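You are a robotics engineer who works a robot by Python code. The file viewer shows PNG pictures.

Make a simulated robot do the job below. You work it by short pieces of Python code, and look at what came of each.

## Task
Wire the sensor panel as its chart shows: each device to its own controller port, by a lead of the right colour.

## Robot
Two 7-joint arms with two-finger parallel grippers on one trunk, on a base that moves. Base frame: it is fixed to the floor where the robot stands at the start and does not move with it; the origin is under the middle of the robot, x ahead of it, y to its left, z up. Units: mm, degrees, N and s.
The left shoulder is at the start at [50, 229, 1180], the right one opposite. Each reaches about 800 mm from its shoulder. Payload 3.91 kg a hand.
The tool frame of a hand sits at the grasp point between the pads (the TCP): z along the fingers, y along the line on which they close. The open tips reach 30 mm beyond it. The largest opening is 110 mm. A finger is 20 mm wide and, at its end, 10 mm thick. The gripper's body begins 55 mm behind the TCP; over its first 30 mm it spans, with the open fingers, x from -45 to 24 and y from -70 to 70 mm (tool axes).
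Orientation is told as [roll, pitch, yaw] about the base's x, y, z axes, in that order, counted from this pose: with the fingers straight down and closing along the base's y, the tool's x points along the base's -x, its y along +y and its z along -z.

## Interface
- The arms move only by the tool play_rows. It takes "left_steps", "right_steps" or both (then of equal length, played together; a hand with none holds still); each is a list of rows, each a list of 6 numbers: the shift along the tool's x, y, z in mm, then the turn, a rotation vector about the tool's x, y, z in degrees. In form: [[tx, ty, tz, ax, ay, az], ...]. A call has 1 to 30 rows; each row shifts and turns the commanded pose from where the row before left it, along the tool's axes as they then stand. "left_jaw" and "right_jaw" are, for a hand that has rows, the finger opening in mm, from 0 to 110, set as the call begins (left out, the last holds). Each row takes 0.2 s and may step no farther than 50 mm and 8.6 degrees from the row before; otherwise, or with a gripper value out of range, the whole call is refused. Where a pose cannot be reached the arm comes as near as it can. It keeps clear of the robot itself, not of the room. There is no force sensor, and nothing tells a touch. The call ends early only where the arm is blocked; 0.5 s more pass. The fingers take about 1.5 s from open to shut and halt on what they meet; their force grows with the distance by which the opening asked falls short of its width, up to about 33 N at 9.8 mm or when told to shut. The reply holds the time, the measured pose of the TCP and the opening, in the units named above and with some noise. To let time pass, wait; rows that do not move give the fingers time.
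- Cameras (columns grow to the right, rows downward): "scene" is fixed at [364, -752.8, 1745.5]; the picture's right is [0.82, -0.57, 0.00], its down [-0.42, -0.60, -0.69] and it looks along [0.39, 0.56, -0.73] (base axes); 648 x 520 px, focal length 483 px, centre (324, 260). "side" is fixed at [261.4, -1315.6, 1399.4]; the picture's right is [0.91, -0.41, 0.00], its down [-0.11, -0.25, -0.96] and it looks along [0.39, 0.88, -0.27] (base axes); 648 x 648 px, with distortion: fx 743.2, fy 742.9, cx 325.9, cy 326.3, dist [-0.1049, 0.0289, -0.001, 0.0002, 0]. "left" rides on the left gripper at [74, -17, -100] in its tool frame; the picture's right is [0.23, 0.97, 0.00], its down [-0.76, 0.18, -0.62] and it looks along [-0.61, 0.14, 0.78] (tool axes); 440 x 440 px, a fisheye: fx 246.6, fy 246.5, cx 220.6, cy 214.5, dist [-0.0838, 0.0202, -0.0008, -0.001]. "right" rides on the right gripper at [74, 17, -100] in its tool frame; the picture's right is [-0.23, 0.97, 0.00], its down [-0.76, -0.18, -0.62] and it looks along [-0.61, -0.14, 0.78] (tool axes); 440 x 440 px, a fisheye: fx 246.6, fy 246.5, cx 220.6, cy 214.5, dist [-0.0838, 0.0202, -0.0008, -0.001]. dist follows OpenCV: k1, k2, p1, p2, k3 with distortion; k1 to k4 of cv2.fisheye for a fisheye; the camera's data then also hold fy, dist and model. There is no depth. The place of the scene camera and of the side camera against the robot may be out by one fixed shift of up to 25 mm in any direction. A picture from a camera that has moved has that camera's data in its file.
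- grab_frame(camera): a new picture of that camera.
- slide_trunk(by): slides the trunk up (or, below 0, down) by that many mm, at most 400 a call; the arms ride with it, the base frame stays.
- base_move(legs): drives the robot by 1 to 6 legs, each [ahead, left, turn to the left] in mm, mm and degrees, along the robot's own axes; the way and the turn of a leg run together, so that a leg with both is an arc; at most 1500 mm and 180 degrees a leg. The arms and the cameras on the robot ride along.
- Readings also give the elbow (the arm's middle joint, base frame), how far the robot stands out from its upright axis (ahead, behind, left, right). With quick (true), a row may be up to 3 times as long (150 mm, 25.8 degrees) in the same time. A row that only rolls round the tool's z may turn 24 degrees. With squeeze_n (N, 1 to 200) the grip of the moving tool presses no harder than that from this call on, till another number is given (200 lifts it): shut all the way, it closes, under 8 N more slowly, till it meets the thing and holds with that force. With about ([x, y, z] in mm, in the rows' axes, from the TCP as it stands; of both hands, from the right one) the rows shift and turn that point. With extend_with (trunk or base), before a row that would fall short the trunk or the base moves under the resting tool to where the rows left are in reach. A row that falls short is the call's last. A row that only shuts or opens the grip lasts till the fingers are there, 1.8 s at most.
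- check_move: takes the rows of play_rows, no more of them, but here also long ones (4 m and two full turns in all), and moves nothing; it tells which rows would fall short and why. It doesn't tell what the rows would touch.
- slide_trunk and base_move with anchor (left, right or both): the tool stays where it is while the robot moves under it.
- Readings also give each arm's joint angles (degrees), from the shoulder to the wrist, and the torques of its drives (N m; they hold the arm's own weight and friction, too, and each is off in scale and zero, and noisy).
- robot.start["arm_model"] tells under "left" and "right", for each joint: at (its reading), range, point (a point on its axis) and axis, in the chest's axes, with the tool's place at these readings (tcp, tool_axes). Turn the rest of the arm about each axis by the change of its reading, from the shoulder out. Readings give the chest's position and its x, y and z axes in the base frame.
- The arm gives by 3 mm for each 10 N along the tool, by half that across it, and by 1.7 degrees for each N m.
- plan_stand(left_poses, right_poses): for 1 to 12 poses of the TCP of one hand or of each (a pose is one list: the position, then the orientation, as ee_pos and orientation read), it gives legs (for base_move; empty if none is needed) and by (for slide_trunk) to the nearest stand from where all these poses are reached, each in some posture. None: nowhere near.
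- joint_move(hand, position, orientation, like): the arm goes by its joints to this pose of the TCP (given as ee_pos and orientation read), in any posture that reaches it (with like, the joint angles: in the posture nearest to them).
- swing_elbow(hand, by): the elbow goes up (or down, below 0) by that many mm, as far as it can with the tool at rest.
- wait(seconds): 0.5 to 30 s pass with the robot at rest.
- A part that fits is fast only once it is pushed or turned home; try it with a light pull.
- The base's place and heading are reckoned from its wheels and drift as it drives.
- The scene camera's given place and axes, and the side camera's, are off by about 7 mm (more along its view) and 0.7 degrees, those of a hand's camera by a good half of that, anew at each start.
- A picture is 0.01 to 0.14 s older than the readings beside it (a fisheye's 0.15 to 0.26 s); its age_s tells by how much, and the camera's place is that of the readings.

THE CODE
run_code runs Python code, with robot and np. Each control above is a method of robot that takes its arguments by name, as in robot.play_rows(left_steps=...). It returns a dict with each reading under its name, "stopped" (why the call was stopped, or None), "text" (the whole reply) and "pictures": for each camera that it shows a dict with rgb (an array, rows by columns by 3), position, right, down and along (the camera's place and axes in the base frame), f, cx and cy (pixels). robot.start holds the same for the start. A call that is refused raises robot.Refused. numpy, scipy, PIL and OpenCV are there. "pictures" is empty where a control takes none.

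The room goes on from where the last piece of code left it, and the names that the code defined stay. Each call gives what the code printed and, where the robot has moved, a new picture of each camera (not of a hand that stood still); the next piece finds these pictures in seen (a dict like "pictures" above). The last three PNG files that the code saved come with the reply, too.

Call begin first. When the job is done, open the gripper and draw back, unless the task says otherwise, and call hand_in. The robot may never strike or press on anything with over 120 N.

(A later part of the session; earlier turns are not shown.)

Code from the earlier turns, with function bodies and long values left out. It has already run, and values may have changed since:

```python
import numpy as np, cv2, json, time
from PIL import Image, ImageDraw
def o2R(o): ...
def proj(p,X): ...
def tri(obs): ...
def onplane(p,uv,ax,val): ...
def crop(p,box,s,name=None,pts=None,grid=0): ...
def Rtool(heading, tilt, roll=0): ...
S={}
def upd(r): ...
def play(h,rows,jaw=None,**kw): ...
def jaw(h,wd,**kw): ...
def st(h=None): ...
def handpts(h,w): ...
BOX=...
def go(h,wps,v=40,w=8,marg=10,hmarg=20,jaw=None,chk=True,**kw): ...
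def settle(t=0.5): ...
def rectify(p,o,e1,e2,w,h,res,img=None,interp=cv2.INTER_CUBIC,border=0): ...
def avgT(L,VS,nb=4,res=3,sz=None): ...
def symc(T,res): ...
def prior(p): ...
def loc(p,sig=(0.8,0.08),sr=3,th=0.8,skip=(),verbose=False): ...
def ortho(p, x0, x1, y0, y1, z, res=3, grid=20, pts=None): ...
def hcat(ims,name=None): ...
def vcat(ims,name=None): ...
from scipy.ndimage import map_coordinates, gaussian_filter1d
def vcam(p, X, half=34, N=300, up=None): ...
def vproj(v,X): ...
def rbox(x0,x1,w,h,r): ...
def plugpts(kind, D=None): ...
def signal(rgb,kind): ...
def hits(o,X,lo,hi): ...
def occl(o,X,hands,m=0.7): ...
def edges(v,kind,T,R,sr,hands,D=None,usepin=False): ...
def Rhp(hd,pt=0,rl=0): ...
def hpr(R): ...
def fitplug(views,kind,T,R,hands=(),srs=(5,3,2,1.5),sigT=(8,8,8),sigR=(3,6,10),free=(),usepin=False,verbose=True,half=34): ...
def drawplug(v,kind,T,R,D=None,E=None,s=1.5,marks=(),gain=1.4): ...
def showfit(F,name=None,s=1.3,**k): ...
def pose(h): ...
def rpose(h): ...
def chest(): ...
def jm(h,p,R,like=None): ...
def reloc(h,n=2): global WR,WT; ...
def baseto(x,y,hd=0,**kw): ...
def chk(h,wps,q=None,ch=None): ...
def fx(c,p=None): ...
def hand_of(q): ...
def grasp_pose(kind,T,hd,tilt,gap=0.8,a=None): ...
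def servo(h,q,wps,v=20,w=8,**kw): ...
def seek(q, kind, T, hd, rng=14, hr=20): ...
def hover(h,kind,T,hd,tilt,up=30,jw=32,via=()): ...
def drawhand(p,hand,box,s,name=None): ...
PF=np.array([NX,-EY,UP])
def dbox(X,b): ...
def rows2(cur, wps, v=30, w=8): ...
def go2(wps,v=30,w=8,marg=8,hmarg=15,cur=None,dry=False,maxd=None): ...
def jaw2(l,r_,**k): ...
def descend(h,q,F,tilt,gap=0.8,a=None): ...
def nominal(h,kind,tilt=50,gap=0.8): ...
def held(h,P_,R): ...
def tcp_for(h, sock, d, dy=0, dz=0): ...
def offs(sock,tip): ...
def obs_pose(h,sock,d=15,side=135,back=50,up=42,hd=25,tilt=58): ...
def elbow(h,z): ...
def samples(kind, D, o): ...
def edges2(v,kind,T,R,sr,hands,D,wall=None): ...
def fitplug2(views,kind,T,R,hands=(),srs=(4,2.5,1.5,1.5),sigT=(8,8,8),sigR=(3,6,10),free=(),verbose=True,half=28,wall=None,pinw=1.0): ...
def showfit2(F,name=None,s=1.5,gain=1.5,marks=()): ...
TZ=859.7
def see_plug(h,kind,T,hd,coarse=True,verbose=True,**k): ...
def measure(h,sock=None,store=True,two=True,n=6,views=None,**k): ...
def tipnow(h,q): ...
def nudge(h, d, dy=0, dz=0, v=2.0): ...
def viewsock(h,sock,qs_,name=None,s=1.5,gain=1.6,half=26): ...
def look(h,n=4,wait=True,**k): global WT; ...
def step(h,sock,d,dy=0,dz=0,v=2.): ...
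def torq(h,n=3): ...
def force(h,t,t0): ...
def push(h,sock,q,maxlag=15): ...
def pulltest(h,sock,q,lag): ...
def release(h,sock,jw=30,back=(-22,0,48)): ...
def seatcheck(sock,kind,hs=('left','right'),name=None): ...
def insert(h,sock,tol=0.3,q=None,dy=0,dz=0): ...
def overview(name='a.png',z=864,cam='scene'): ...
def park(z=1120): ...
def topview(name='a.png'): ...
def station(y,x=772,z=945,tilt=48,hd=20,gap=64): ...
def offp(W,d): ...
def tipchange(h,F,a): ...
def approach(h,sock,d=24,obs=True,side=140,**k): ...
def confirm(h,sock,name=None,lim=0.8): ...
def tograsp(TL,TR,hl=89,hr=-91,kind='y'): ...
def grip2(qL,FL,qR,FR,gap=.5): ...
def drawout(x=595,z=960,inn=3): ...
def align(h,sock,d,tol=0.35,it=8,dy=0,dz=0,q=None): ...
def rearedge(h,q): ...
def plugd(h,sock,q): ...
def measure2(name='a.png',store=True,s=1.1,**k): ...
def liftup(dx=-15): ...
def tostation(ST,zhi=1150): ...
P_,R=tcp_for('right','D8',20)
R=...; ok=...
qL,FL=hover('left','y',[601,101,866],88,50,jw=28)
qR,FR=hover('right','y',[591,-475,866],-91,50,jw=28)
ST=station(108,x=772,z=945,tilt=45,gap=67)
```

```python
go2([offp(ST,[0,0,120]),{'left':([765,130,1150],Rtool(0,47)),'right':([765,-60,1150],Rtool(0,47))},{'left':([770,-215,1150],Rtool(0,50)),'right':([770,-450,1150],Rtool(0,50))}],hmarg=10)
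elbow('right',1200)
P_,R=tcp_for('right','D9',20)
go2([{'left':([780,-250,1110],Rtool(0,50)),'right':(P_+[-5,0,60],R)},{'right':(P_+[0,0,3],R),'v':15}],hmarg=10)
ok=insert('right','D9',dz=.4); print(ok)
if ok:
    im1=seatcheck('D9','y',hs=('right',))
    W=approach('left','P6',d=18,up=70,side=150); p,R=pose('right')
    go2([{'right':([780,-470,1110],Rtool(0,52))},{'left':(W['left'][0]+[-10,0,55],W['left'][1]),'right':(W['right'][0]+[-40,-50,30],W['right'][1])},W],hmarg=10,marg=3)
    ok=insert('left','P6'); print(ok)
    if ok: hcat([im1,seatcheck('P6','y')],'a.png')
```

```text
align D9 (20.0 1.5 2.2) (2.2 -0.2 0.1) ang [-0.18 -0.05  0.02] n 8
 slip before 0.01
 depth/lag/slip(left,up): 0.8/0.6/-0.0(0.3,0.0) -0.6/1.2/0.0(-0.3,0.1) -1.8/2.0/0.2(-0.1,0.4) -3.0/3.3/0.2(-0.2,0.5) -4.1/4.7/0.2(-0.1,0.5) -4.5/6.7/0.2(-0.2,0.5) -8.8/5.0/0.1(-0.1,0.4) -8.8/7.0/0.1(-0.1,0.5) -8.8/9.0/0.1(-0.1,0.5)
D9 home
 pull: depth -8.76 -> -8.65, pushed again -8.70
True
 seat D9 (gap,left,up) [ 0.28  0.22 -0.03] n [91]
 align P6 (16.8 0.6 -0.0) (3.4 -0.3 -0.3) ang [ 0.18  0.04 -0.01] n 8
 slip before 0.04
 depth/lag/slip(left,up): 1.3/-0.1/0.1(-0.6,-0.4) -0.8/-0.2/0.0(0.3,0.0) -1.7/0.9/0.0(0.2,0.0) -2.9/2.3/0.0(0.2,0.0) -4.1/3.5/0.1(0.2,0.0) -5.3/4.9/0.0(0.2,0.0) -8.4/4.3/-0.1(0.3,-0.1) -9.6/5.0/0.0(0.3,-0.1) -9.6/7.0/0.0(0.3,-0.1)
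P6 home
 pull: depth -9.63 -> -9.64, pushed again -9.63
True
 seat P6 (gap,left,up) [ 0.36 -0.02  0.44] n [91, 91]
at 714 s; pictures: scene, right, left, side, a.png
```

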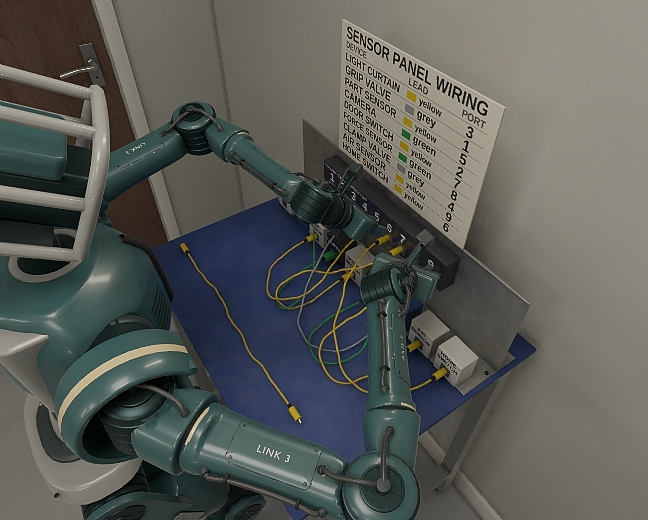

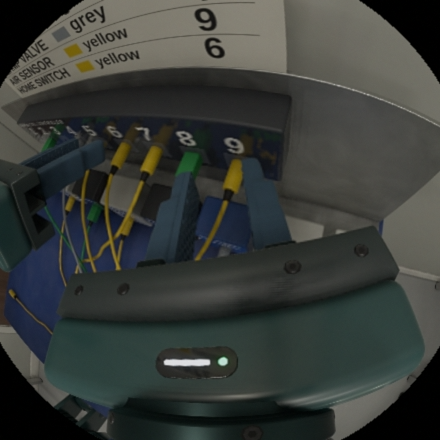

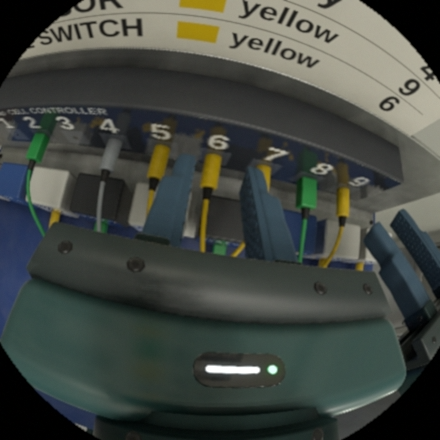

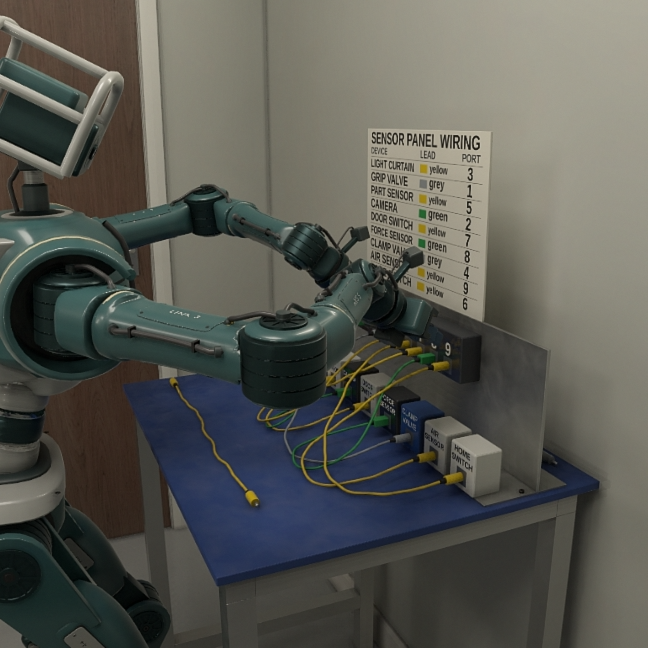

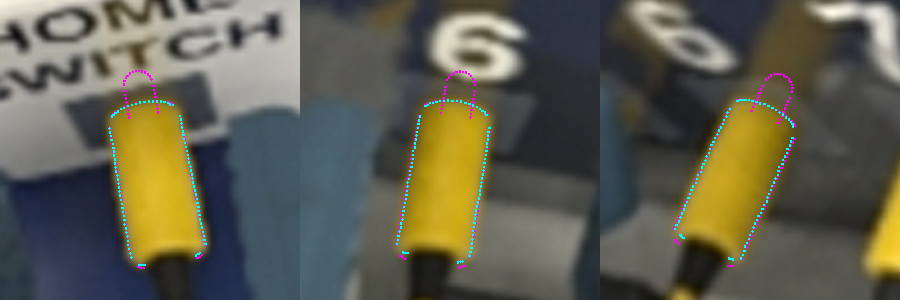

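```python
go2([{'left':([800,-150,1150],Rtool(0,50)),'right':([800,-350,1150],Rtool(0,50))},{'left':([770,-20,1170],Rtool(0,48)),'right':([770,-330,1170],Rtool(0,48))}],hmarg=5,marg=3)
baseto(60,-160); settle(); reloc('right')
go('right',[([560,-450,1170],Rtool(-20,60)),([600,-620,1170],Rtool(-35,80))]); a=look('right',4); st()
go('right',([640,-600,1170],Rtool(0,85))); b=look('right',4)
hcat([crop(a,(0,0,440,280),2,grid=50),crop(b,(0,0,440,280),2,grid=50)],'a.png')
ortho(a,-200,1300,-2000,-400,0,.55,200).save('b.png')
```

```text
reloc right n 8 err 0.03 dx [-2.42  2.19  0.27 -0.15 -0.01  0.15] WT [-4.01  1.08  0.  ] yaw 0.23
left [555.7, -32.1, 1172.7] [0.5, 48.0, 180.0] w 29.3 q [113, 43, -91, 121, 65, -84, -100] elb [339.1, 260.5, 1270.2]
right [602.3, -623.8, 1169.1] [0.1, 80.1, 145.1] w 29.5 q [92, 76, -88, 115, 14, -75, -96] elb [202.9, -687.9, 1182.4]
chest [63.2, -161.4, 1178.3] base [64.6, -160.4, -0.6] t 721.7
at 724 s; pictures: scene, right, left, side, a.png, b.png
```

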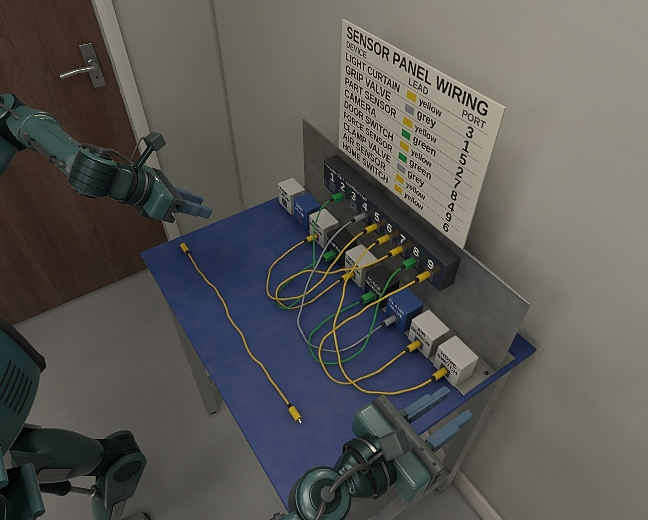

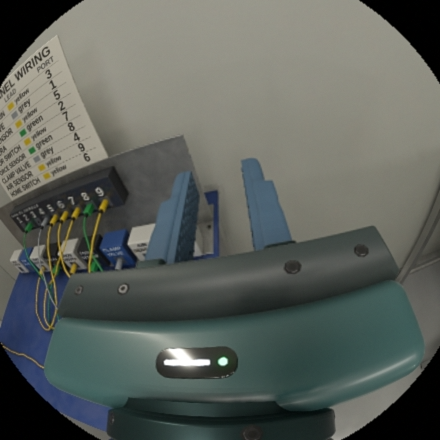

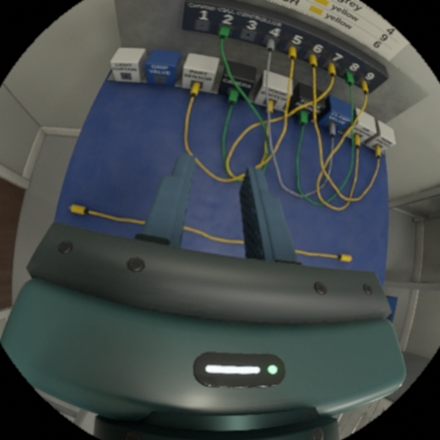

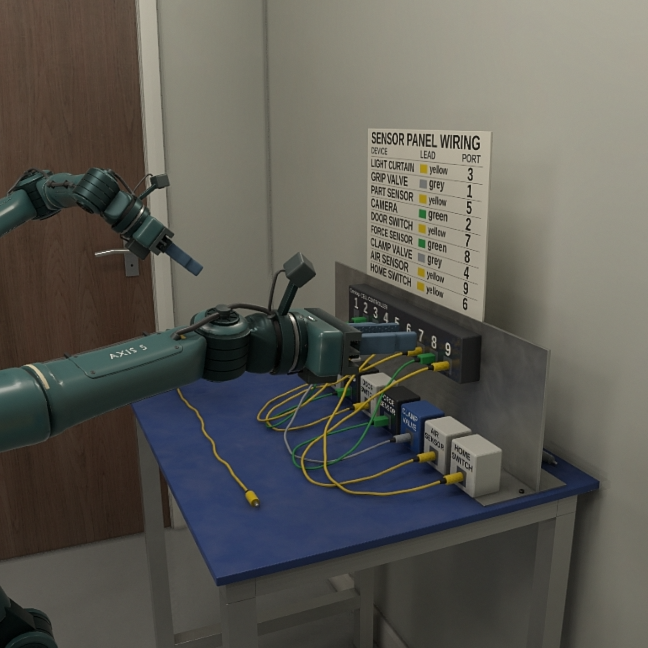

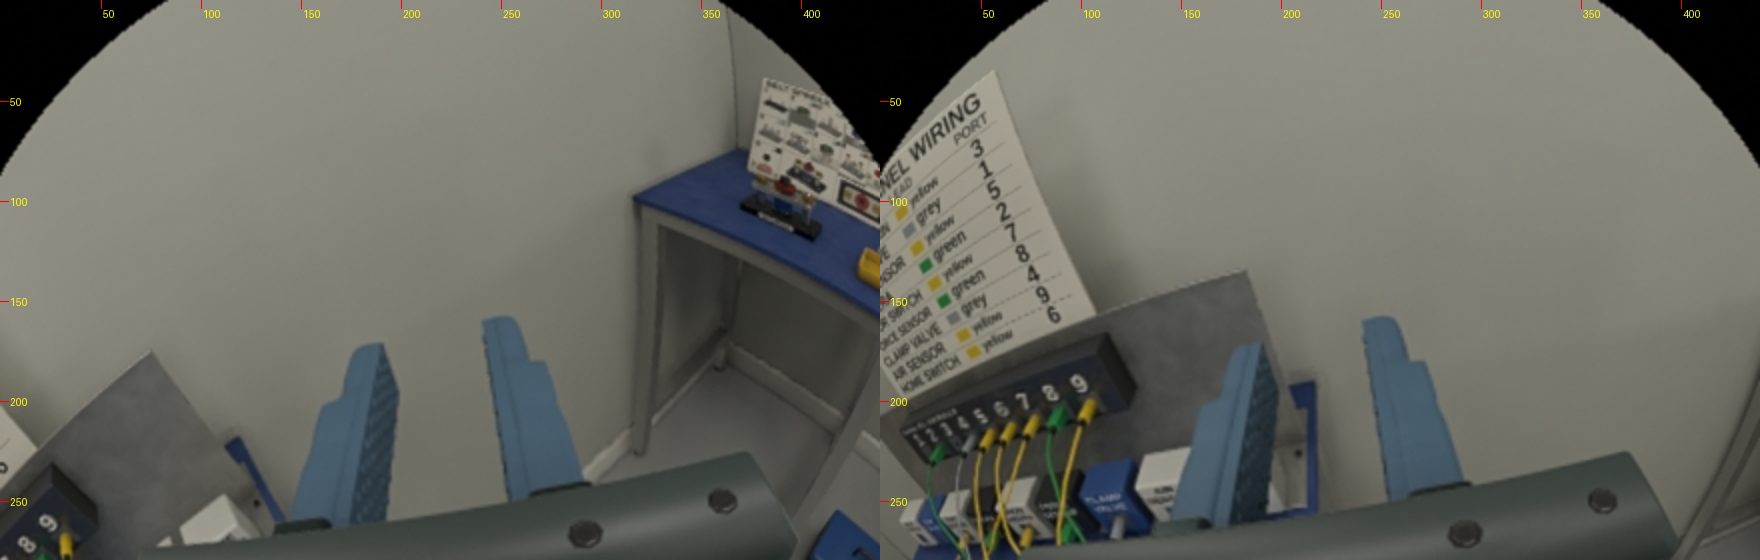

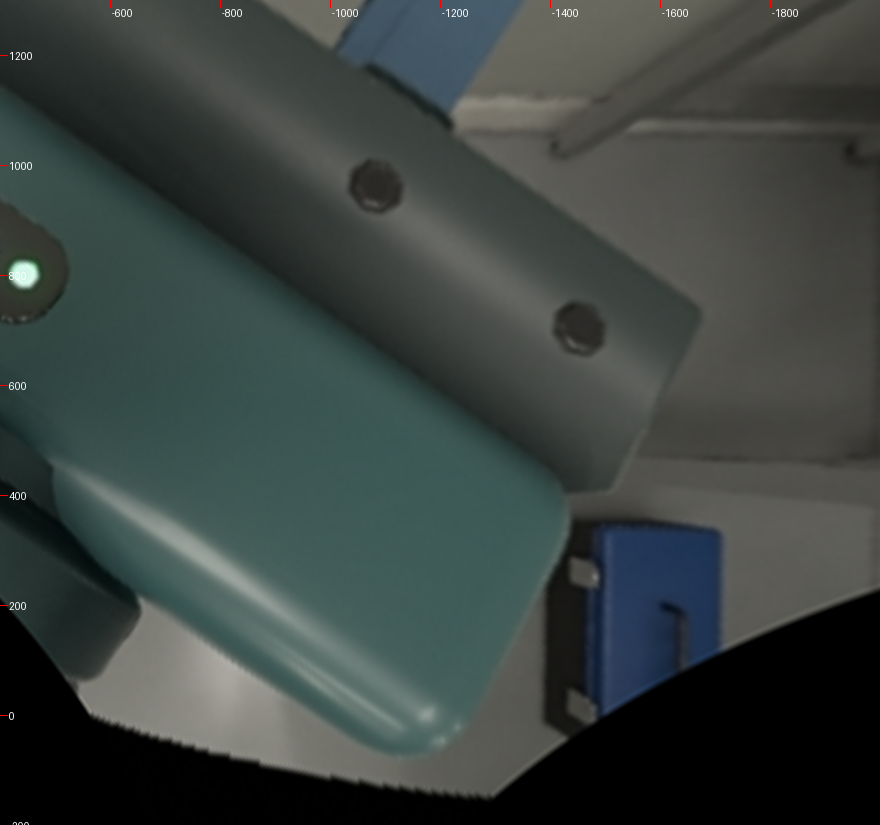

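```python
go2([{'left':([470,0,1090],Rtool(0,10)),'right':([480,-380,1110],Rtool(0,25))}]); st()
play('left',[[0,0,0,0,0,-22.5]]*8); st('left'); print(S['stands out'])
c=chest(); upd(robot.base_move(legs=[[0,-790,0]])); st()
```

```text
left [473.5, -2.5, 1088.8] [0.1, 9.6, 179.6] w 29.3 q [106, 47, -90, 118, 96, -92, -108] elb [335.4, 277.4, 1244.8]
right [480.2, -385.1, 1111.0] [-0.1, 24.8, 179.5] w 29.5 q [108, 60, -87, 127, 85, -89, -113] elb [274.9, -649.2, 1229.1]
chest [64.4, -162.8, 1179.0] base [64.6, -160.3, -0.6] t 726.1
left [473.1, -2.5, 1088.4] [0.0, -9.9, 0.0] w 29.3 q [113, 46, -97, 118, 99, -88, 72] elb [329.4, 275.7, 1263.1]
chest [63.6, -160.8, 1176.5] base [64.6, -160.4, -0.6] t 728.3
[463.0, 295.0, 502.0, 546.0]
STOPPED: stopped in leg 1: the robot was blocked (the scanner: something stands in the base's way); the commanded pose is now the measured one
left [469.2, -726.6, 1090.0] [0.1, -9.9, -0.6] w 29.3 q [113, 46, -97, 118, 99, -88, 72] elb [327.8, -449.1, 1262.5]
right [474.8, -1109.1, 1112.2] [-0.2, 24.8, 179.2] w 29.5 q [108, 60, -87, 127, 85, -89, -113] elb [266.0, -1374.2, 1232.9]
chest [58.5, -883.8, 1176.7] base [59.2, -886.3, -0.9] t 739.0
at 739 s; pictures: scene, right, left, side
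```

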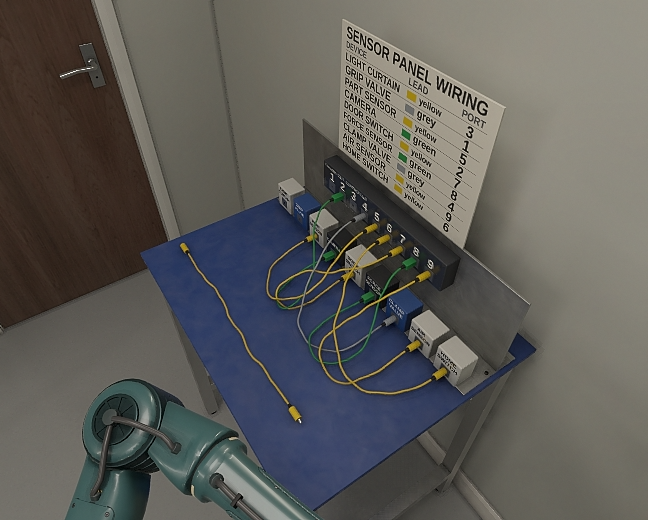

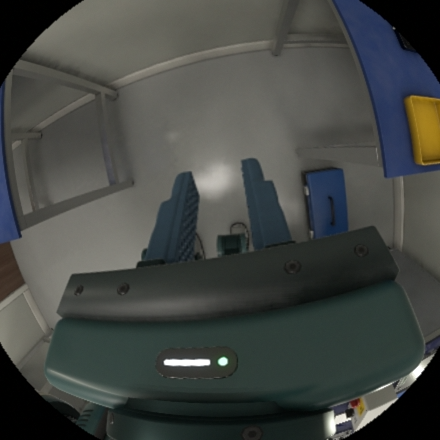

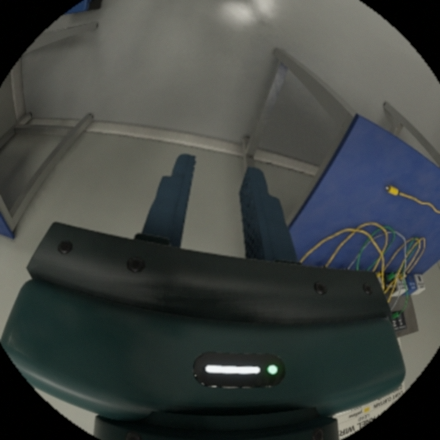

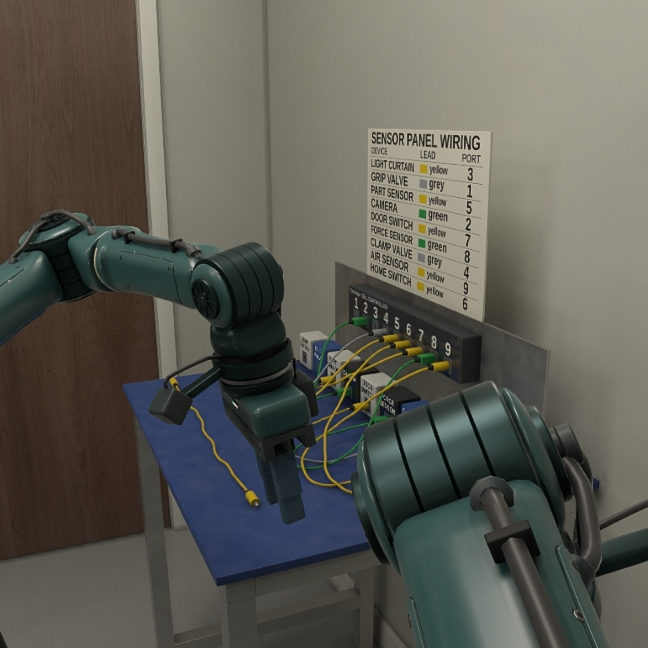

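```python
upd(robot.base_move(legs=[[230,0,0],[200,-50,0]])); st()
BOX['wall']=([1083,-3000,0],[1300,3000,3000])
chk('left',[([880,-600,1060],o2R([0,-10,0])),([900,-560,1130],o2R([20,-10,0]))])
chk('right',[([900,-950,1050],Rtool(30,50)),([930,-760,1000],Rtool(60,60)),([960,-680,960],Rtool(70,65))])
```

```text
left [894.5, -784.2, 1089.5] [0.1, -10.0, -0.7] w 29.3 q [113, 46, -97, 118, 99, -88, 72] elb [750.7, -504.1, 1267.0]
right [896.6, -1165.4, 1110.3] [-0.2, 24.7, 179.0] w 29.5 q [108, 60, -87, 127, 85, -89, -113] elb [684.1, -1430.0, 1229.1]
chest [483.1, -938.2, 1176.7] base [479.7, -937.0, -1.2] t 742.3
   [ 880 -600 1060] err 0.0 [ 94.  78. -80. 121.  91. -94.  43.] elb [ 623. -409. 1186.] (np.float64(50.5), 'b-plate')
   [ 900 -560 1130] err 1.1 [ 111.   69.  -89.  114.   83. -112.   42.] elb [ 660. -426. 1222.] (np.float64(45.5), 'f-plate')
   [ 900 -950 1050] err 0.0 [  93.   33.  -94.  132.   42.  -71. -102.] elb [  797. -1322.  1189.] (np.float64(130.9), 'f-wall')
   [ 930 -760 1000] err 0.0 [  88.    9. -102.  101.   31.  -35. -114.] elb [  838. -1196.  1160.] (np.float64(97.9), 'b-wall')
   [ 960 -680  960] err 0.0 [  87.   -7. -112.   74.   23.  -10. -106.] elb [  835. -1113.  1151.] (np.float64(59.8), 'b-wall')
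at 742 s; pictures: scene, right, left, side
```

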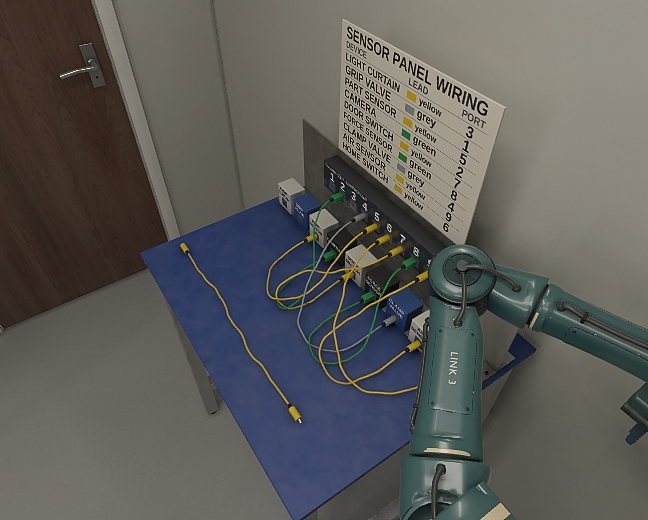

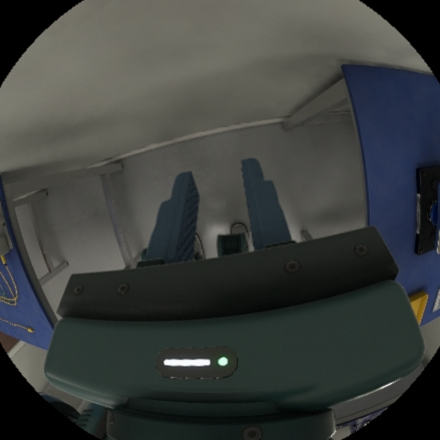

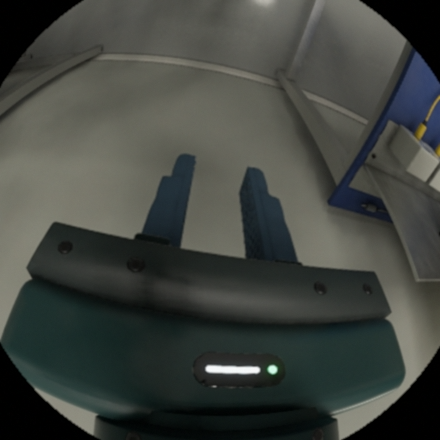

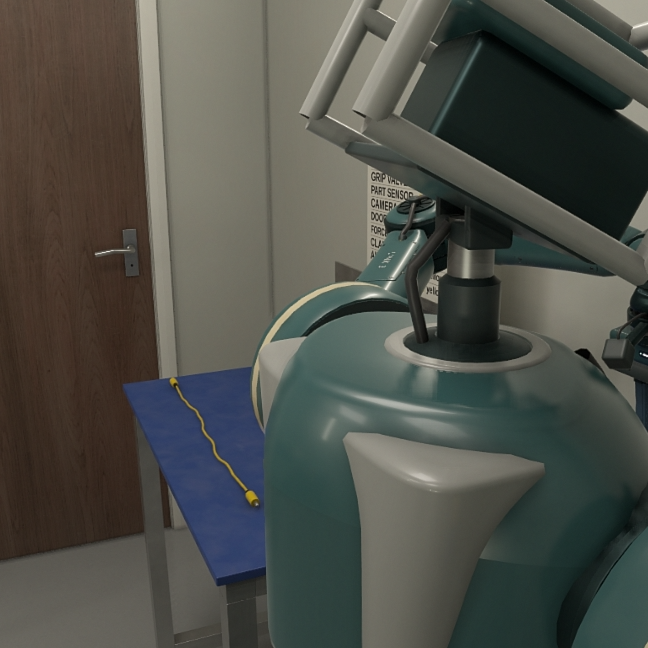

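```python
go('left',[([820,-640,1080],o2R([0,-20,0])),([790,-500,1040],o2R([0,-35,10]))]); settle(); q=reloc('left'); q=look('left',verbose=True); st('left')
```

```text
reloc left n 7 err 0.15 dx [-0.02 -2.19 -0.79 -0.1  -0.06  0.21] WT [-6.01 -3.64  0.  ] yaw 0.45
left n 6 err 0.14 dx [ 0.08 -0.34 -0.64 -0.02  0.01  0.  ] tcp [ 788.44 -502.71 1040.23]
left [791.1, -504.5, 1039.2] [0.2, -35.0, 9.8] w 29.3 q [115, 122, -102, 141, 71, -76, 31] elb [410.5, -436.0, 1109.5]
chest [482.3, -939.0, 1178.2] base [481.8, -939.3, -1.4] t 745.7
at 746 s; pictures: scene, left, side
```

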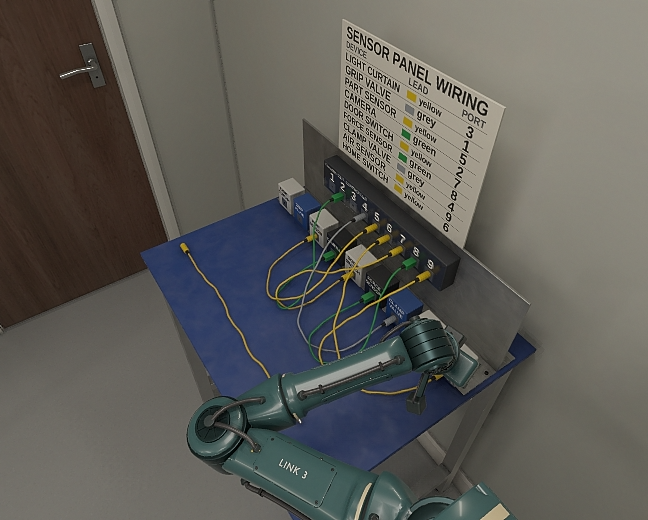

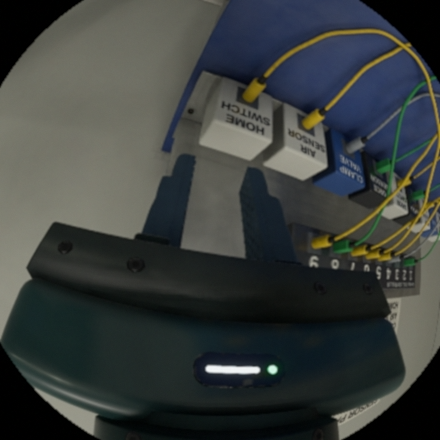

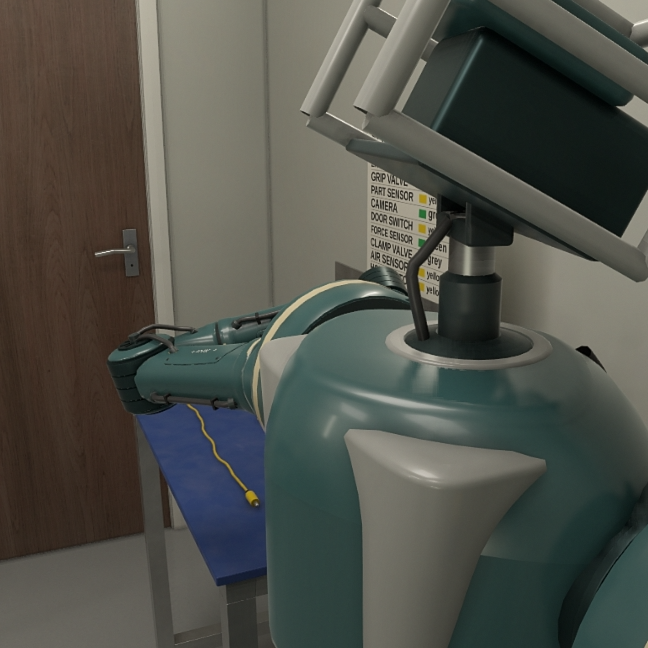

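```python
go2([{'right':([900,-950,1050],Rtool(30,50))}]); elbow('right',1110)
go2([{'right':([960,-700,960],Rtool(50,68))},{'right':([1010,-610,920],Rtool(55,72))}]); h1=look('right',8); st('right')
go2([{'right':([1010,-620,1080],Rtool(50,60))}]); h2=look('right',8); st('right')
print(h1['n'],h2['n'],h1['position'],h2['position'])
def bright(p,g=1.8): return np.clip(p['rgb']*g,0,255).astype(np.uint8)
vcat([crop(bright(h1),(40,0,340,220),3.4,grid=20),crop(bright(h2),(40,60,340,280),3.4,grid=20)],'a.png')
```

```text
Traceback (most recent call last):
  File "code75", line 3, in <module>
    go2([{'right':([960,-700,960],Rtool(50,68))},{'right':([1010,-610,920],Rtool(55,72))}]); h1=look('right',8); st('right')
    ~~~^^^^^^^^^^^^^^^^^^^^^^^^^^^^^^^^^^^^^^^^^^^^^^^^^^^^^^^^^^^^^^^^^^^^^^^^^^^^^^^^^^^^
Exception: check: right hand would fall short: row 14 (row 14: joint 2 at its end (1 is at the shoulder); short by 9.0 mm and 1.0 degrees; the last pose is in reach with the trunk moved by -100.0 mm; with extend_with the robot looks for a place from which the rows are in reach)
at 749 s; pictures: scene, right, side
```

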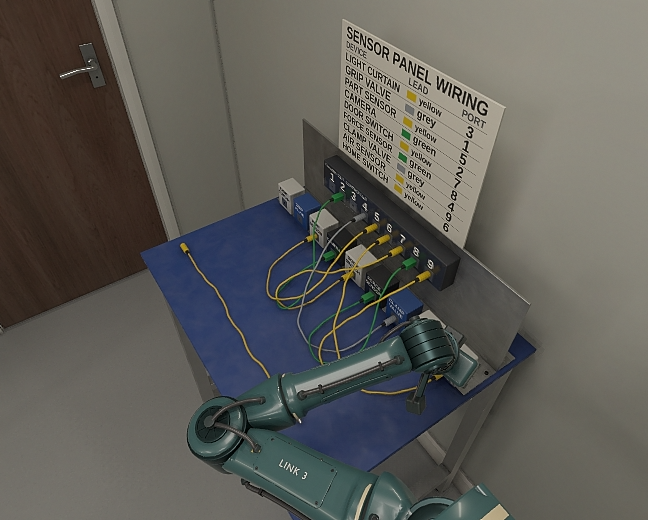

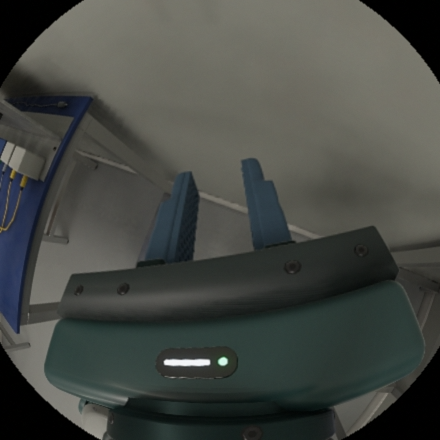

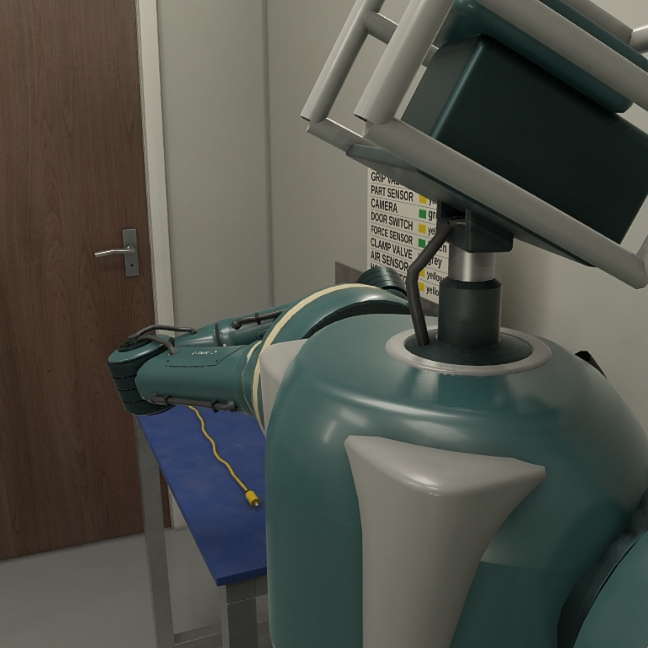

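```python
go2([{'right':([960,-740,960],Rtool(50,66))},{'right':([1005,-660,925],Rtool(57,70))}]); h1=look('right',10); st('right')
go2([{'right':([1005,-650,1090],Rtool(57,62))}]); h2=look('right',10); st('right')
print(h1['n'],h2['n'],h1['position'],h2['position'])
def bright(p,g=1.8): return np.clip(p['rgb']*g,0,255).astype(np.uint8)
vcat([crop(bright(h1),(40,0,300,170),4,grid=20),crop(bright(h2),(40,40,300,210),4,grid=20)],'a.png')
```

```text
right [1005.3, -664.3, 926.8] [0.1, 69.7, -123.2] w 29.5 q [65, -12, -93, 59, 13, -19, -121] elb [800.1, -1087.8, 1048.2]
chest [482.4, -939.4, 1174.8] base [481.8, -939.3, -1.4] t 752.9
right [1004.5, -655.3, 1089.7] [-0.5, 62.1, -124.0] w 29.5 q [94, -13, -95, 65, 59, -31, -137] elb [828.7, -1085.7, 1196.8]
chest [483.2, -939.1, 1176.8] base [481.8, -939.3, -1.4] t 755.0
0 0 [ 979.21 -730.   1032.06] [ 988.16 -709.12 1204.5 ]
at 755 s; pictures: scene, right, side, a.png
```

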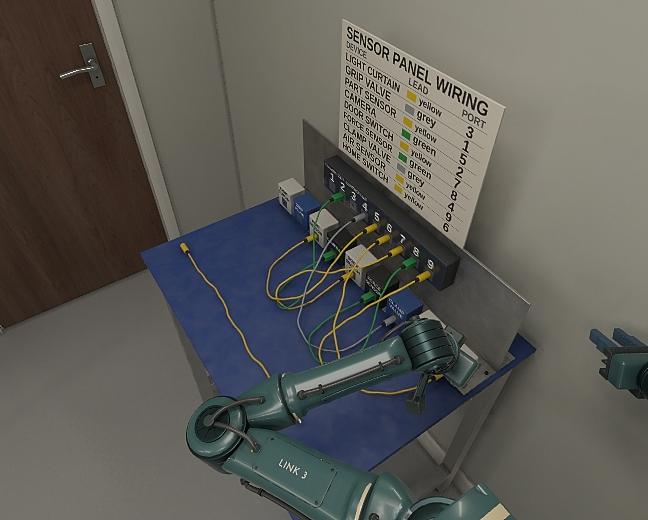

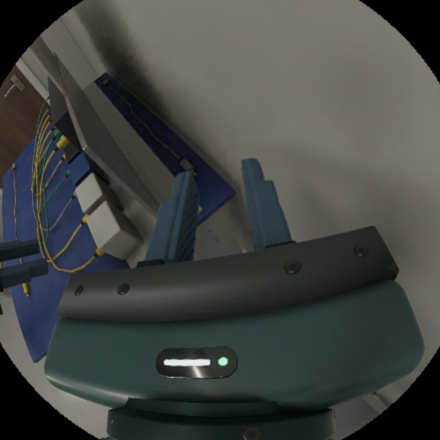

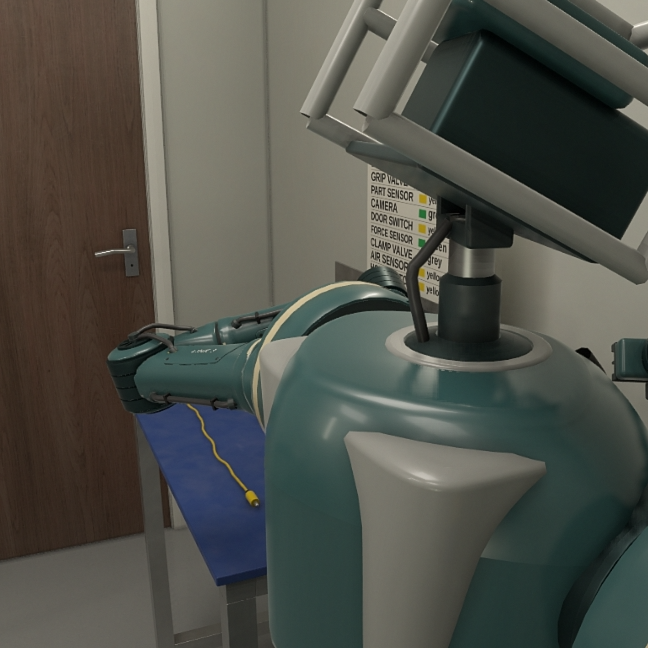

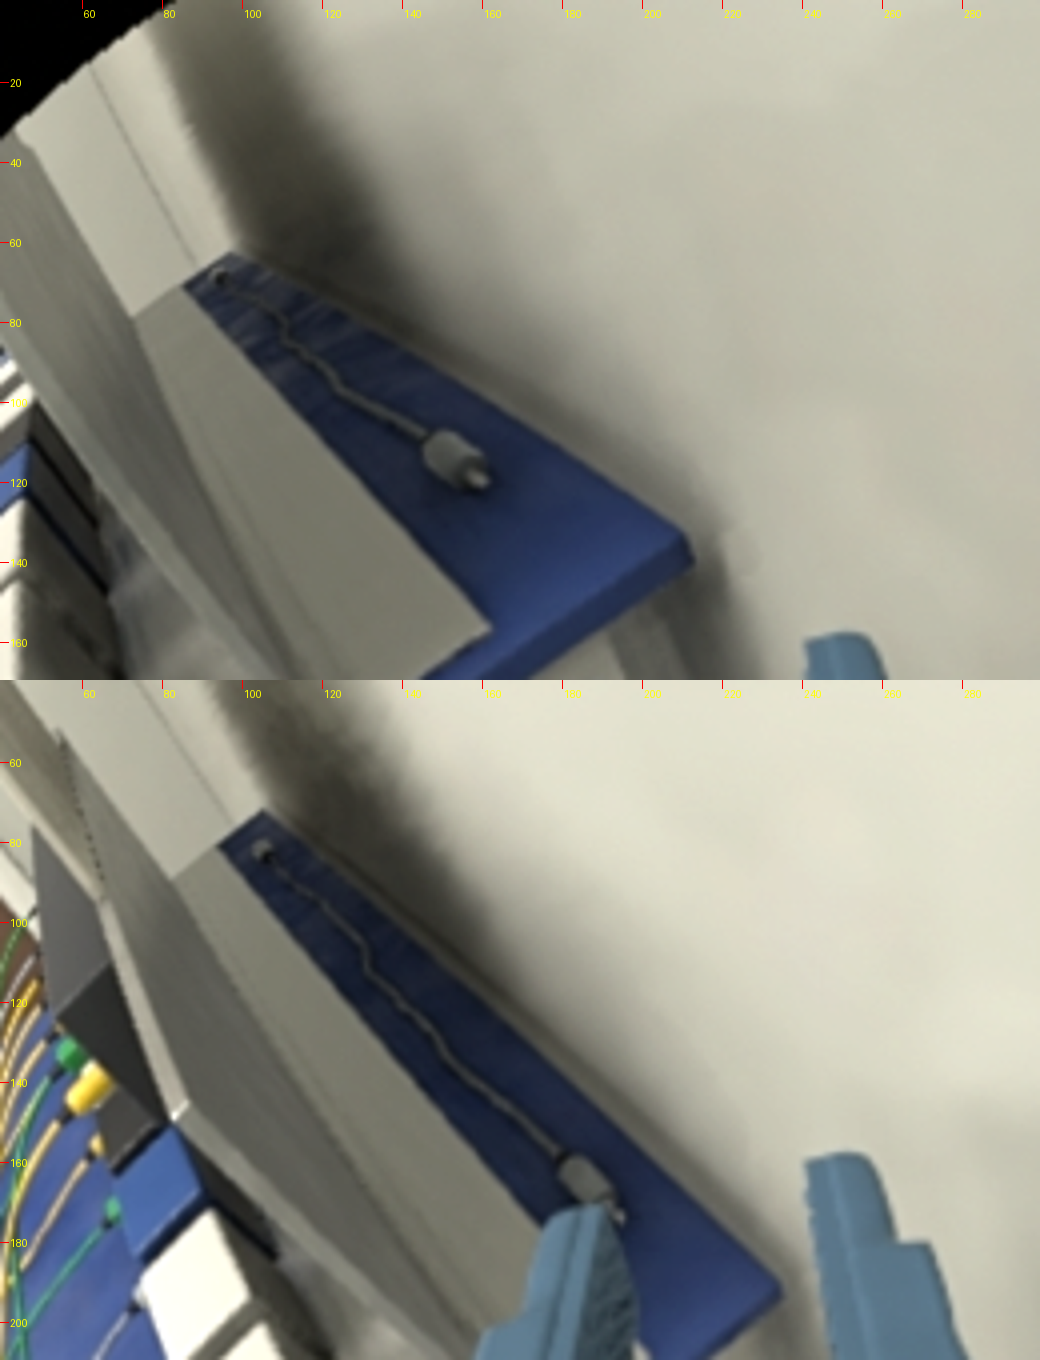

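```python
U1=lambda x,y:(40+x/4-.5,y/4-.5); U2=lambda x,y:(40+x/4-.5,40+(y-680)/4-.5)
pf=lambda X:PF@X
print('corner',pf(tri([(h1,U1(684,532)),(h2,U2(783,1290))])[0]),pf(onplane(h1,U1(684,532),2,TZ)),pf(onplane(h2,U2(783,1290),2,TZ)))
print('far corner',pf(onplane(h1,U1(232,251),2,TZ)),pf(onplane(h2,U2(263,809),2,TZ)))
print('tip',pf(onplane(h1,U1(484,483),2,866.7)),pf(onplane(h2,U2(623,1221),2,866.7)))
print('far plug',pf(onplane(h2,U2(262,850),2,866.7)))
print('basecorner',pf(onplane(h1,U1(493,630),2,TZ+2.5)))
print('plate top corners',[pf(onplane(h2,u,2,1089.5)) for u in (U2(172,1118),U2(188,1101))])
Fh=fitplug2([h1,h2],'s',onplane(h1,U1(468,470),2,866.7),Rhp(-90),[hand_of(h2)],sigT=(8,8,.3),sigR=(.1,.1,10),srs=(3,2,1.5)); print(pf(Fh['T'])); showfit2(Fh,'a.png',gain=3)
# wall: baseboard foot and top seen from the earlier pose
go2([{'right':([930,-850,1080],Rtool(20,30))}]); h3=look('right',8); st('right')
crop(bright(h3,1.4),(0,0,440,260),2.4,'b.png',grid=20)
```

```text
corner [1076.68 -521.07  864.8 ] [1079.27 -515.12  859.7 ] [1077.9  -518.49  859.7 ]
far corner [1081.53  247.05  859.7 ] [1081.78  249.67  859.7 ]
tip [1049.68 -444.99  866.7 ] [1049.42 -447.64  866.7 ]
far plug [1051.45  134.12  866.7 ]
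basecorner [1020.13 -506.84  862.2 ]
plate top corners [array([ 960.82, -506.11, 1089.5 ]), array([ 965.95, -505.5 , 1089.5 ])]
s T [1043.04 -449.79  866.85] hpr [-90.45   0.01  -0.  ] sdtip [0.24 0.39 0.26] sdR [0.1  0.1  0.46] n [131, 112] e [0.46 0.2 ] {}
[1049.67 -434.08  866.85]
right [928.1, -854.4, 1078.5] [0.1, 30.3, -160.5] w 29.5 q [104, 6, -92, 99, 74, -79, -104] elb [827.5, -1184.9, 1253.6]
chest [483.6, -939.2, 1177.7] base [481.8, -939.3, -1.4] t 757.7
at 758 s; pictures: scene, right, side, a.png, b.png
```

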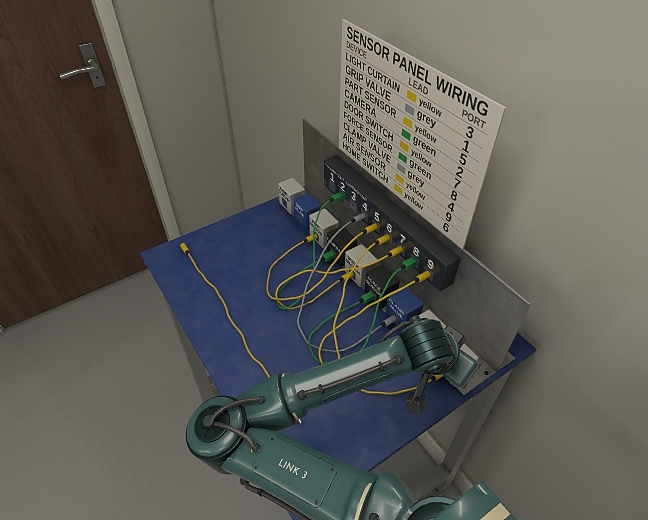

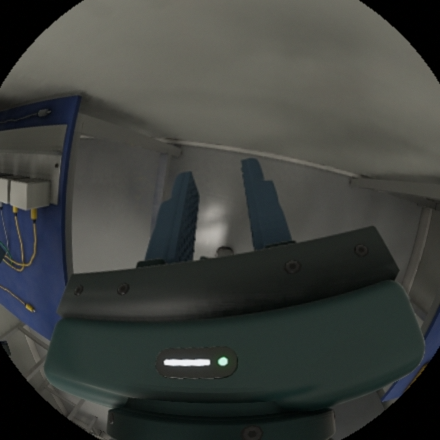

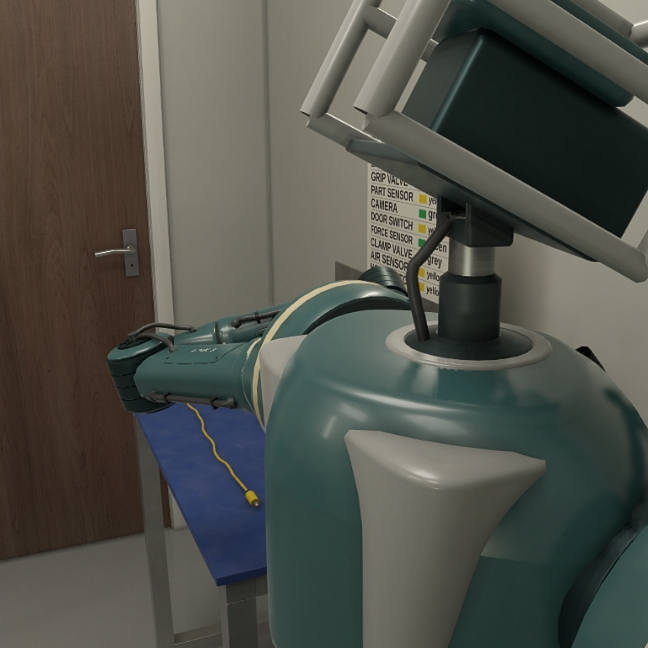

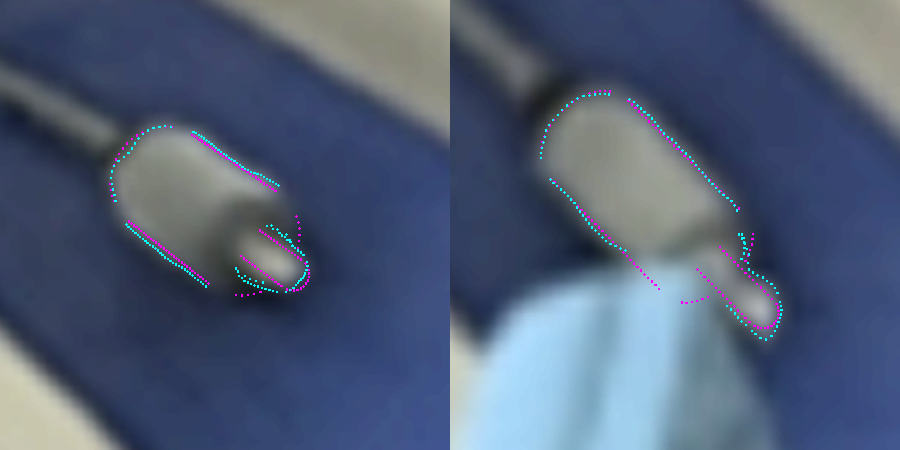

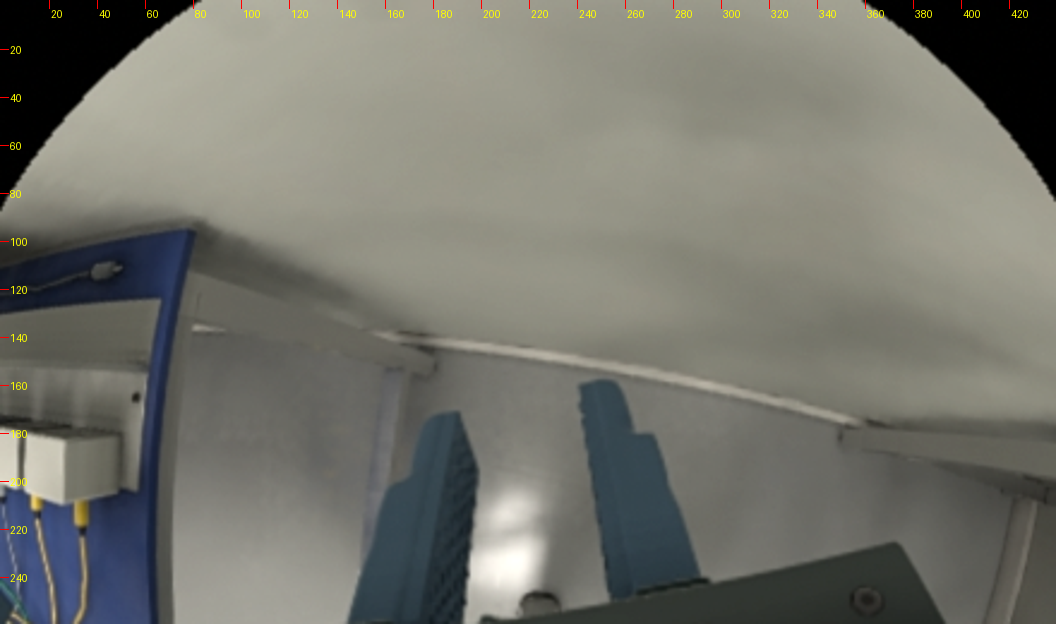

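```python
def wallprof(p,y0,y1):
    im=rectify(p,[1200,y1,0],[0,-1,0],[-1,0,0],y1-y0,200,1.).astype(float).mean((1,2)); g=np.gradient(gaussian_filter1d(im,1.5)); xs=1200-np.arange(200)-.5
    return xs[g.argmax()],xs[g.argmin()]
for p,(y0,y1) in ((h3,(-1100,-800)),(a,(-1380,-1240))):
    print(p['position'],wallprof(p,y0,y1))
(t1,b1),(t2,b2)=wallprof(h3,-1100,-800),wallprof(a,-1380,-1240); t2+=0.015*360
c1,c2=h3['position'],a['position']
zz=np.arange(0,200,1.); x1=c1[0]+(t1-c1[0])*(1-zz/c1[2]); x2=c2[0]+(t2-c2[0])*(1-zz/c2[2]); i=np.abs(x1-x2).argmin(); print('skirting top',zz[i],pf(np.array([x1[i],-950,0])),'foot',pf(np.array([b1,-950,0])))
# look at the left hand with the right camera
go2([{'left':([830,-680,1060],o2R([0,-10,0]))}]); jaw('left',110)
go2([{'right':([860,-900,1130],Rtool(70,65))}]); k1=look('right',6); l1=look('left',2); st()
f,b_,sp=handpts('left',110)
def wire(p,P_,R,boxes,box,s,g=1.6):
    im=crop(bright(p,g),box,s); d=ImageDraw.Draw(im)
    for lo,hi in boxes:
        c=np.array([[x,y,z] for x in(lo[0],hi[0]) for y in(lo[1],hi[1]) for z in(lo[2],hi[2])],float)
        for i in range(8):
            for j in(1,2,4):
                if not i&j:
                    uv=(proj(p,(c[i]+np.linspace(0,1,8)[:,None]*(c[i|j]-c[i]))@R.T+P_)+.5-box[:2])*s; d.line([tuple(u) for u in uv],fill=(255,0,0))
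    return im
wire(k1,l1['P'],l1['R'],[([-45,-70,-85],[24,70,-55])],(0,0,320,260),3).save('a.png')
```

```text
[ 947.25 -861.94 1206.36] (np.float64(1081.5), np.float64(1063.5))
[ 516.69 -583.18 1260.54] (np.float64(1121.5), np.float64(1066.5))
skirting top 122.0 [1082.06 -933.86    0.  ] foot [1077.64 -933.93    0.  ]
left [829.8, -683.6, 1061.3] [0.1, -9.8, -0.5] w 109.9 q [114, 72, -99, 135, 95, -90, 63] elb [644.9, -427.1, 1222.0]
right [860.4, -902.2, 1131.0] [-0.1, 64.9, -110.6] w 29.5 q [97, 41, -91, 130, 63, -30, -142] elb [767.5, -1360.5, 1209.6]
chest [482.2, -938.7, 1178.9] base [481.8, -939.3, -1.4] t 764.0
at 764 s; pictures: scene, right, left, side, a.png
```

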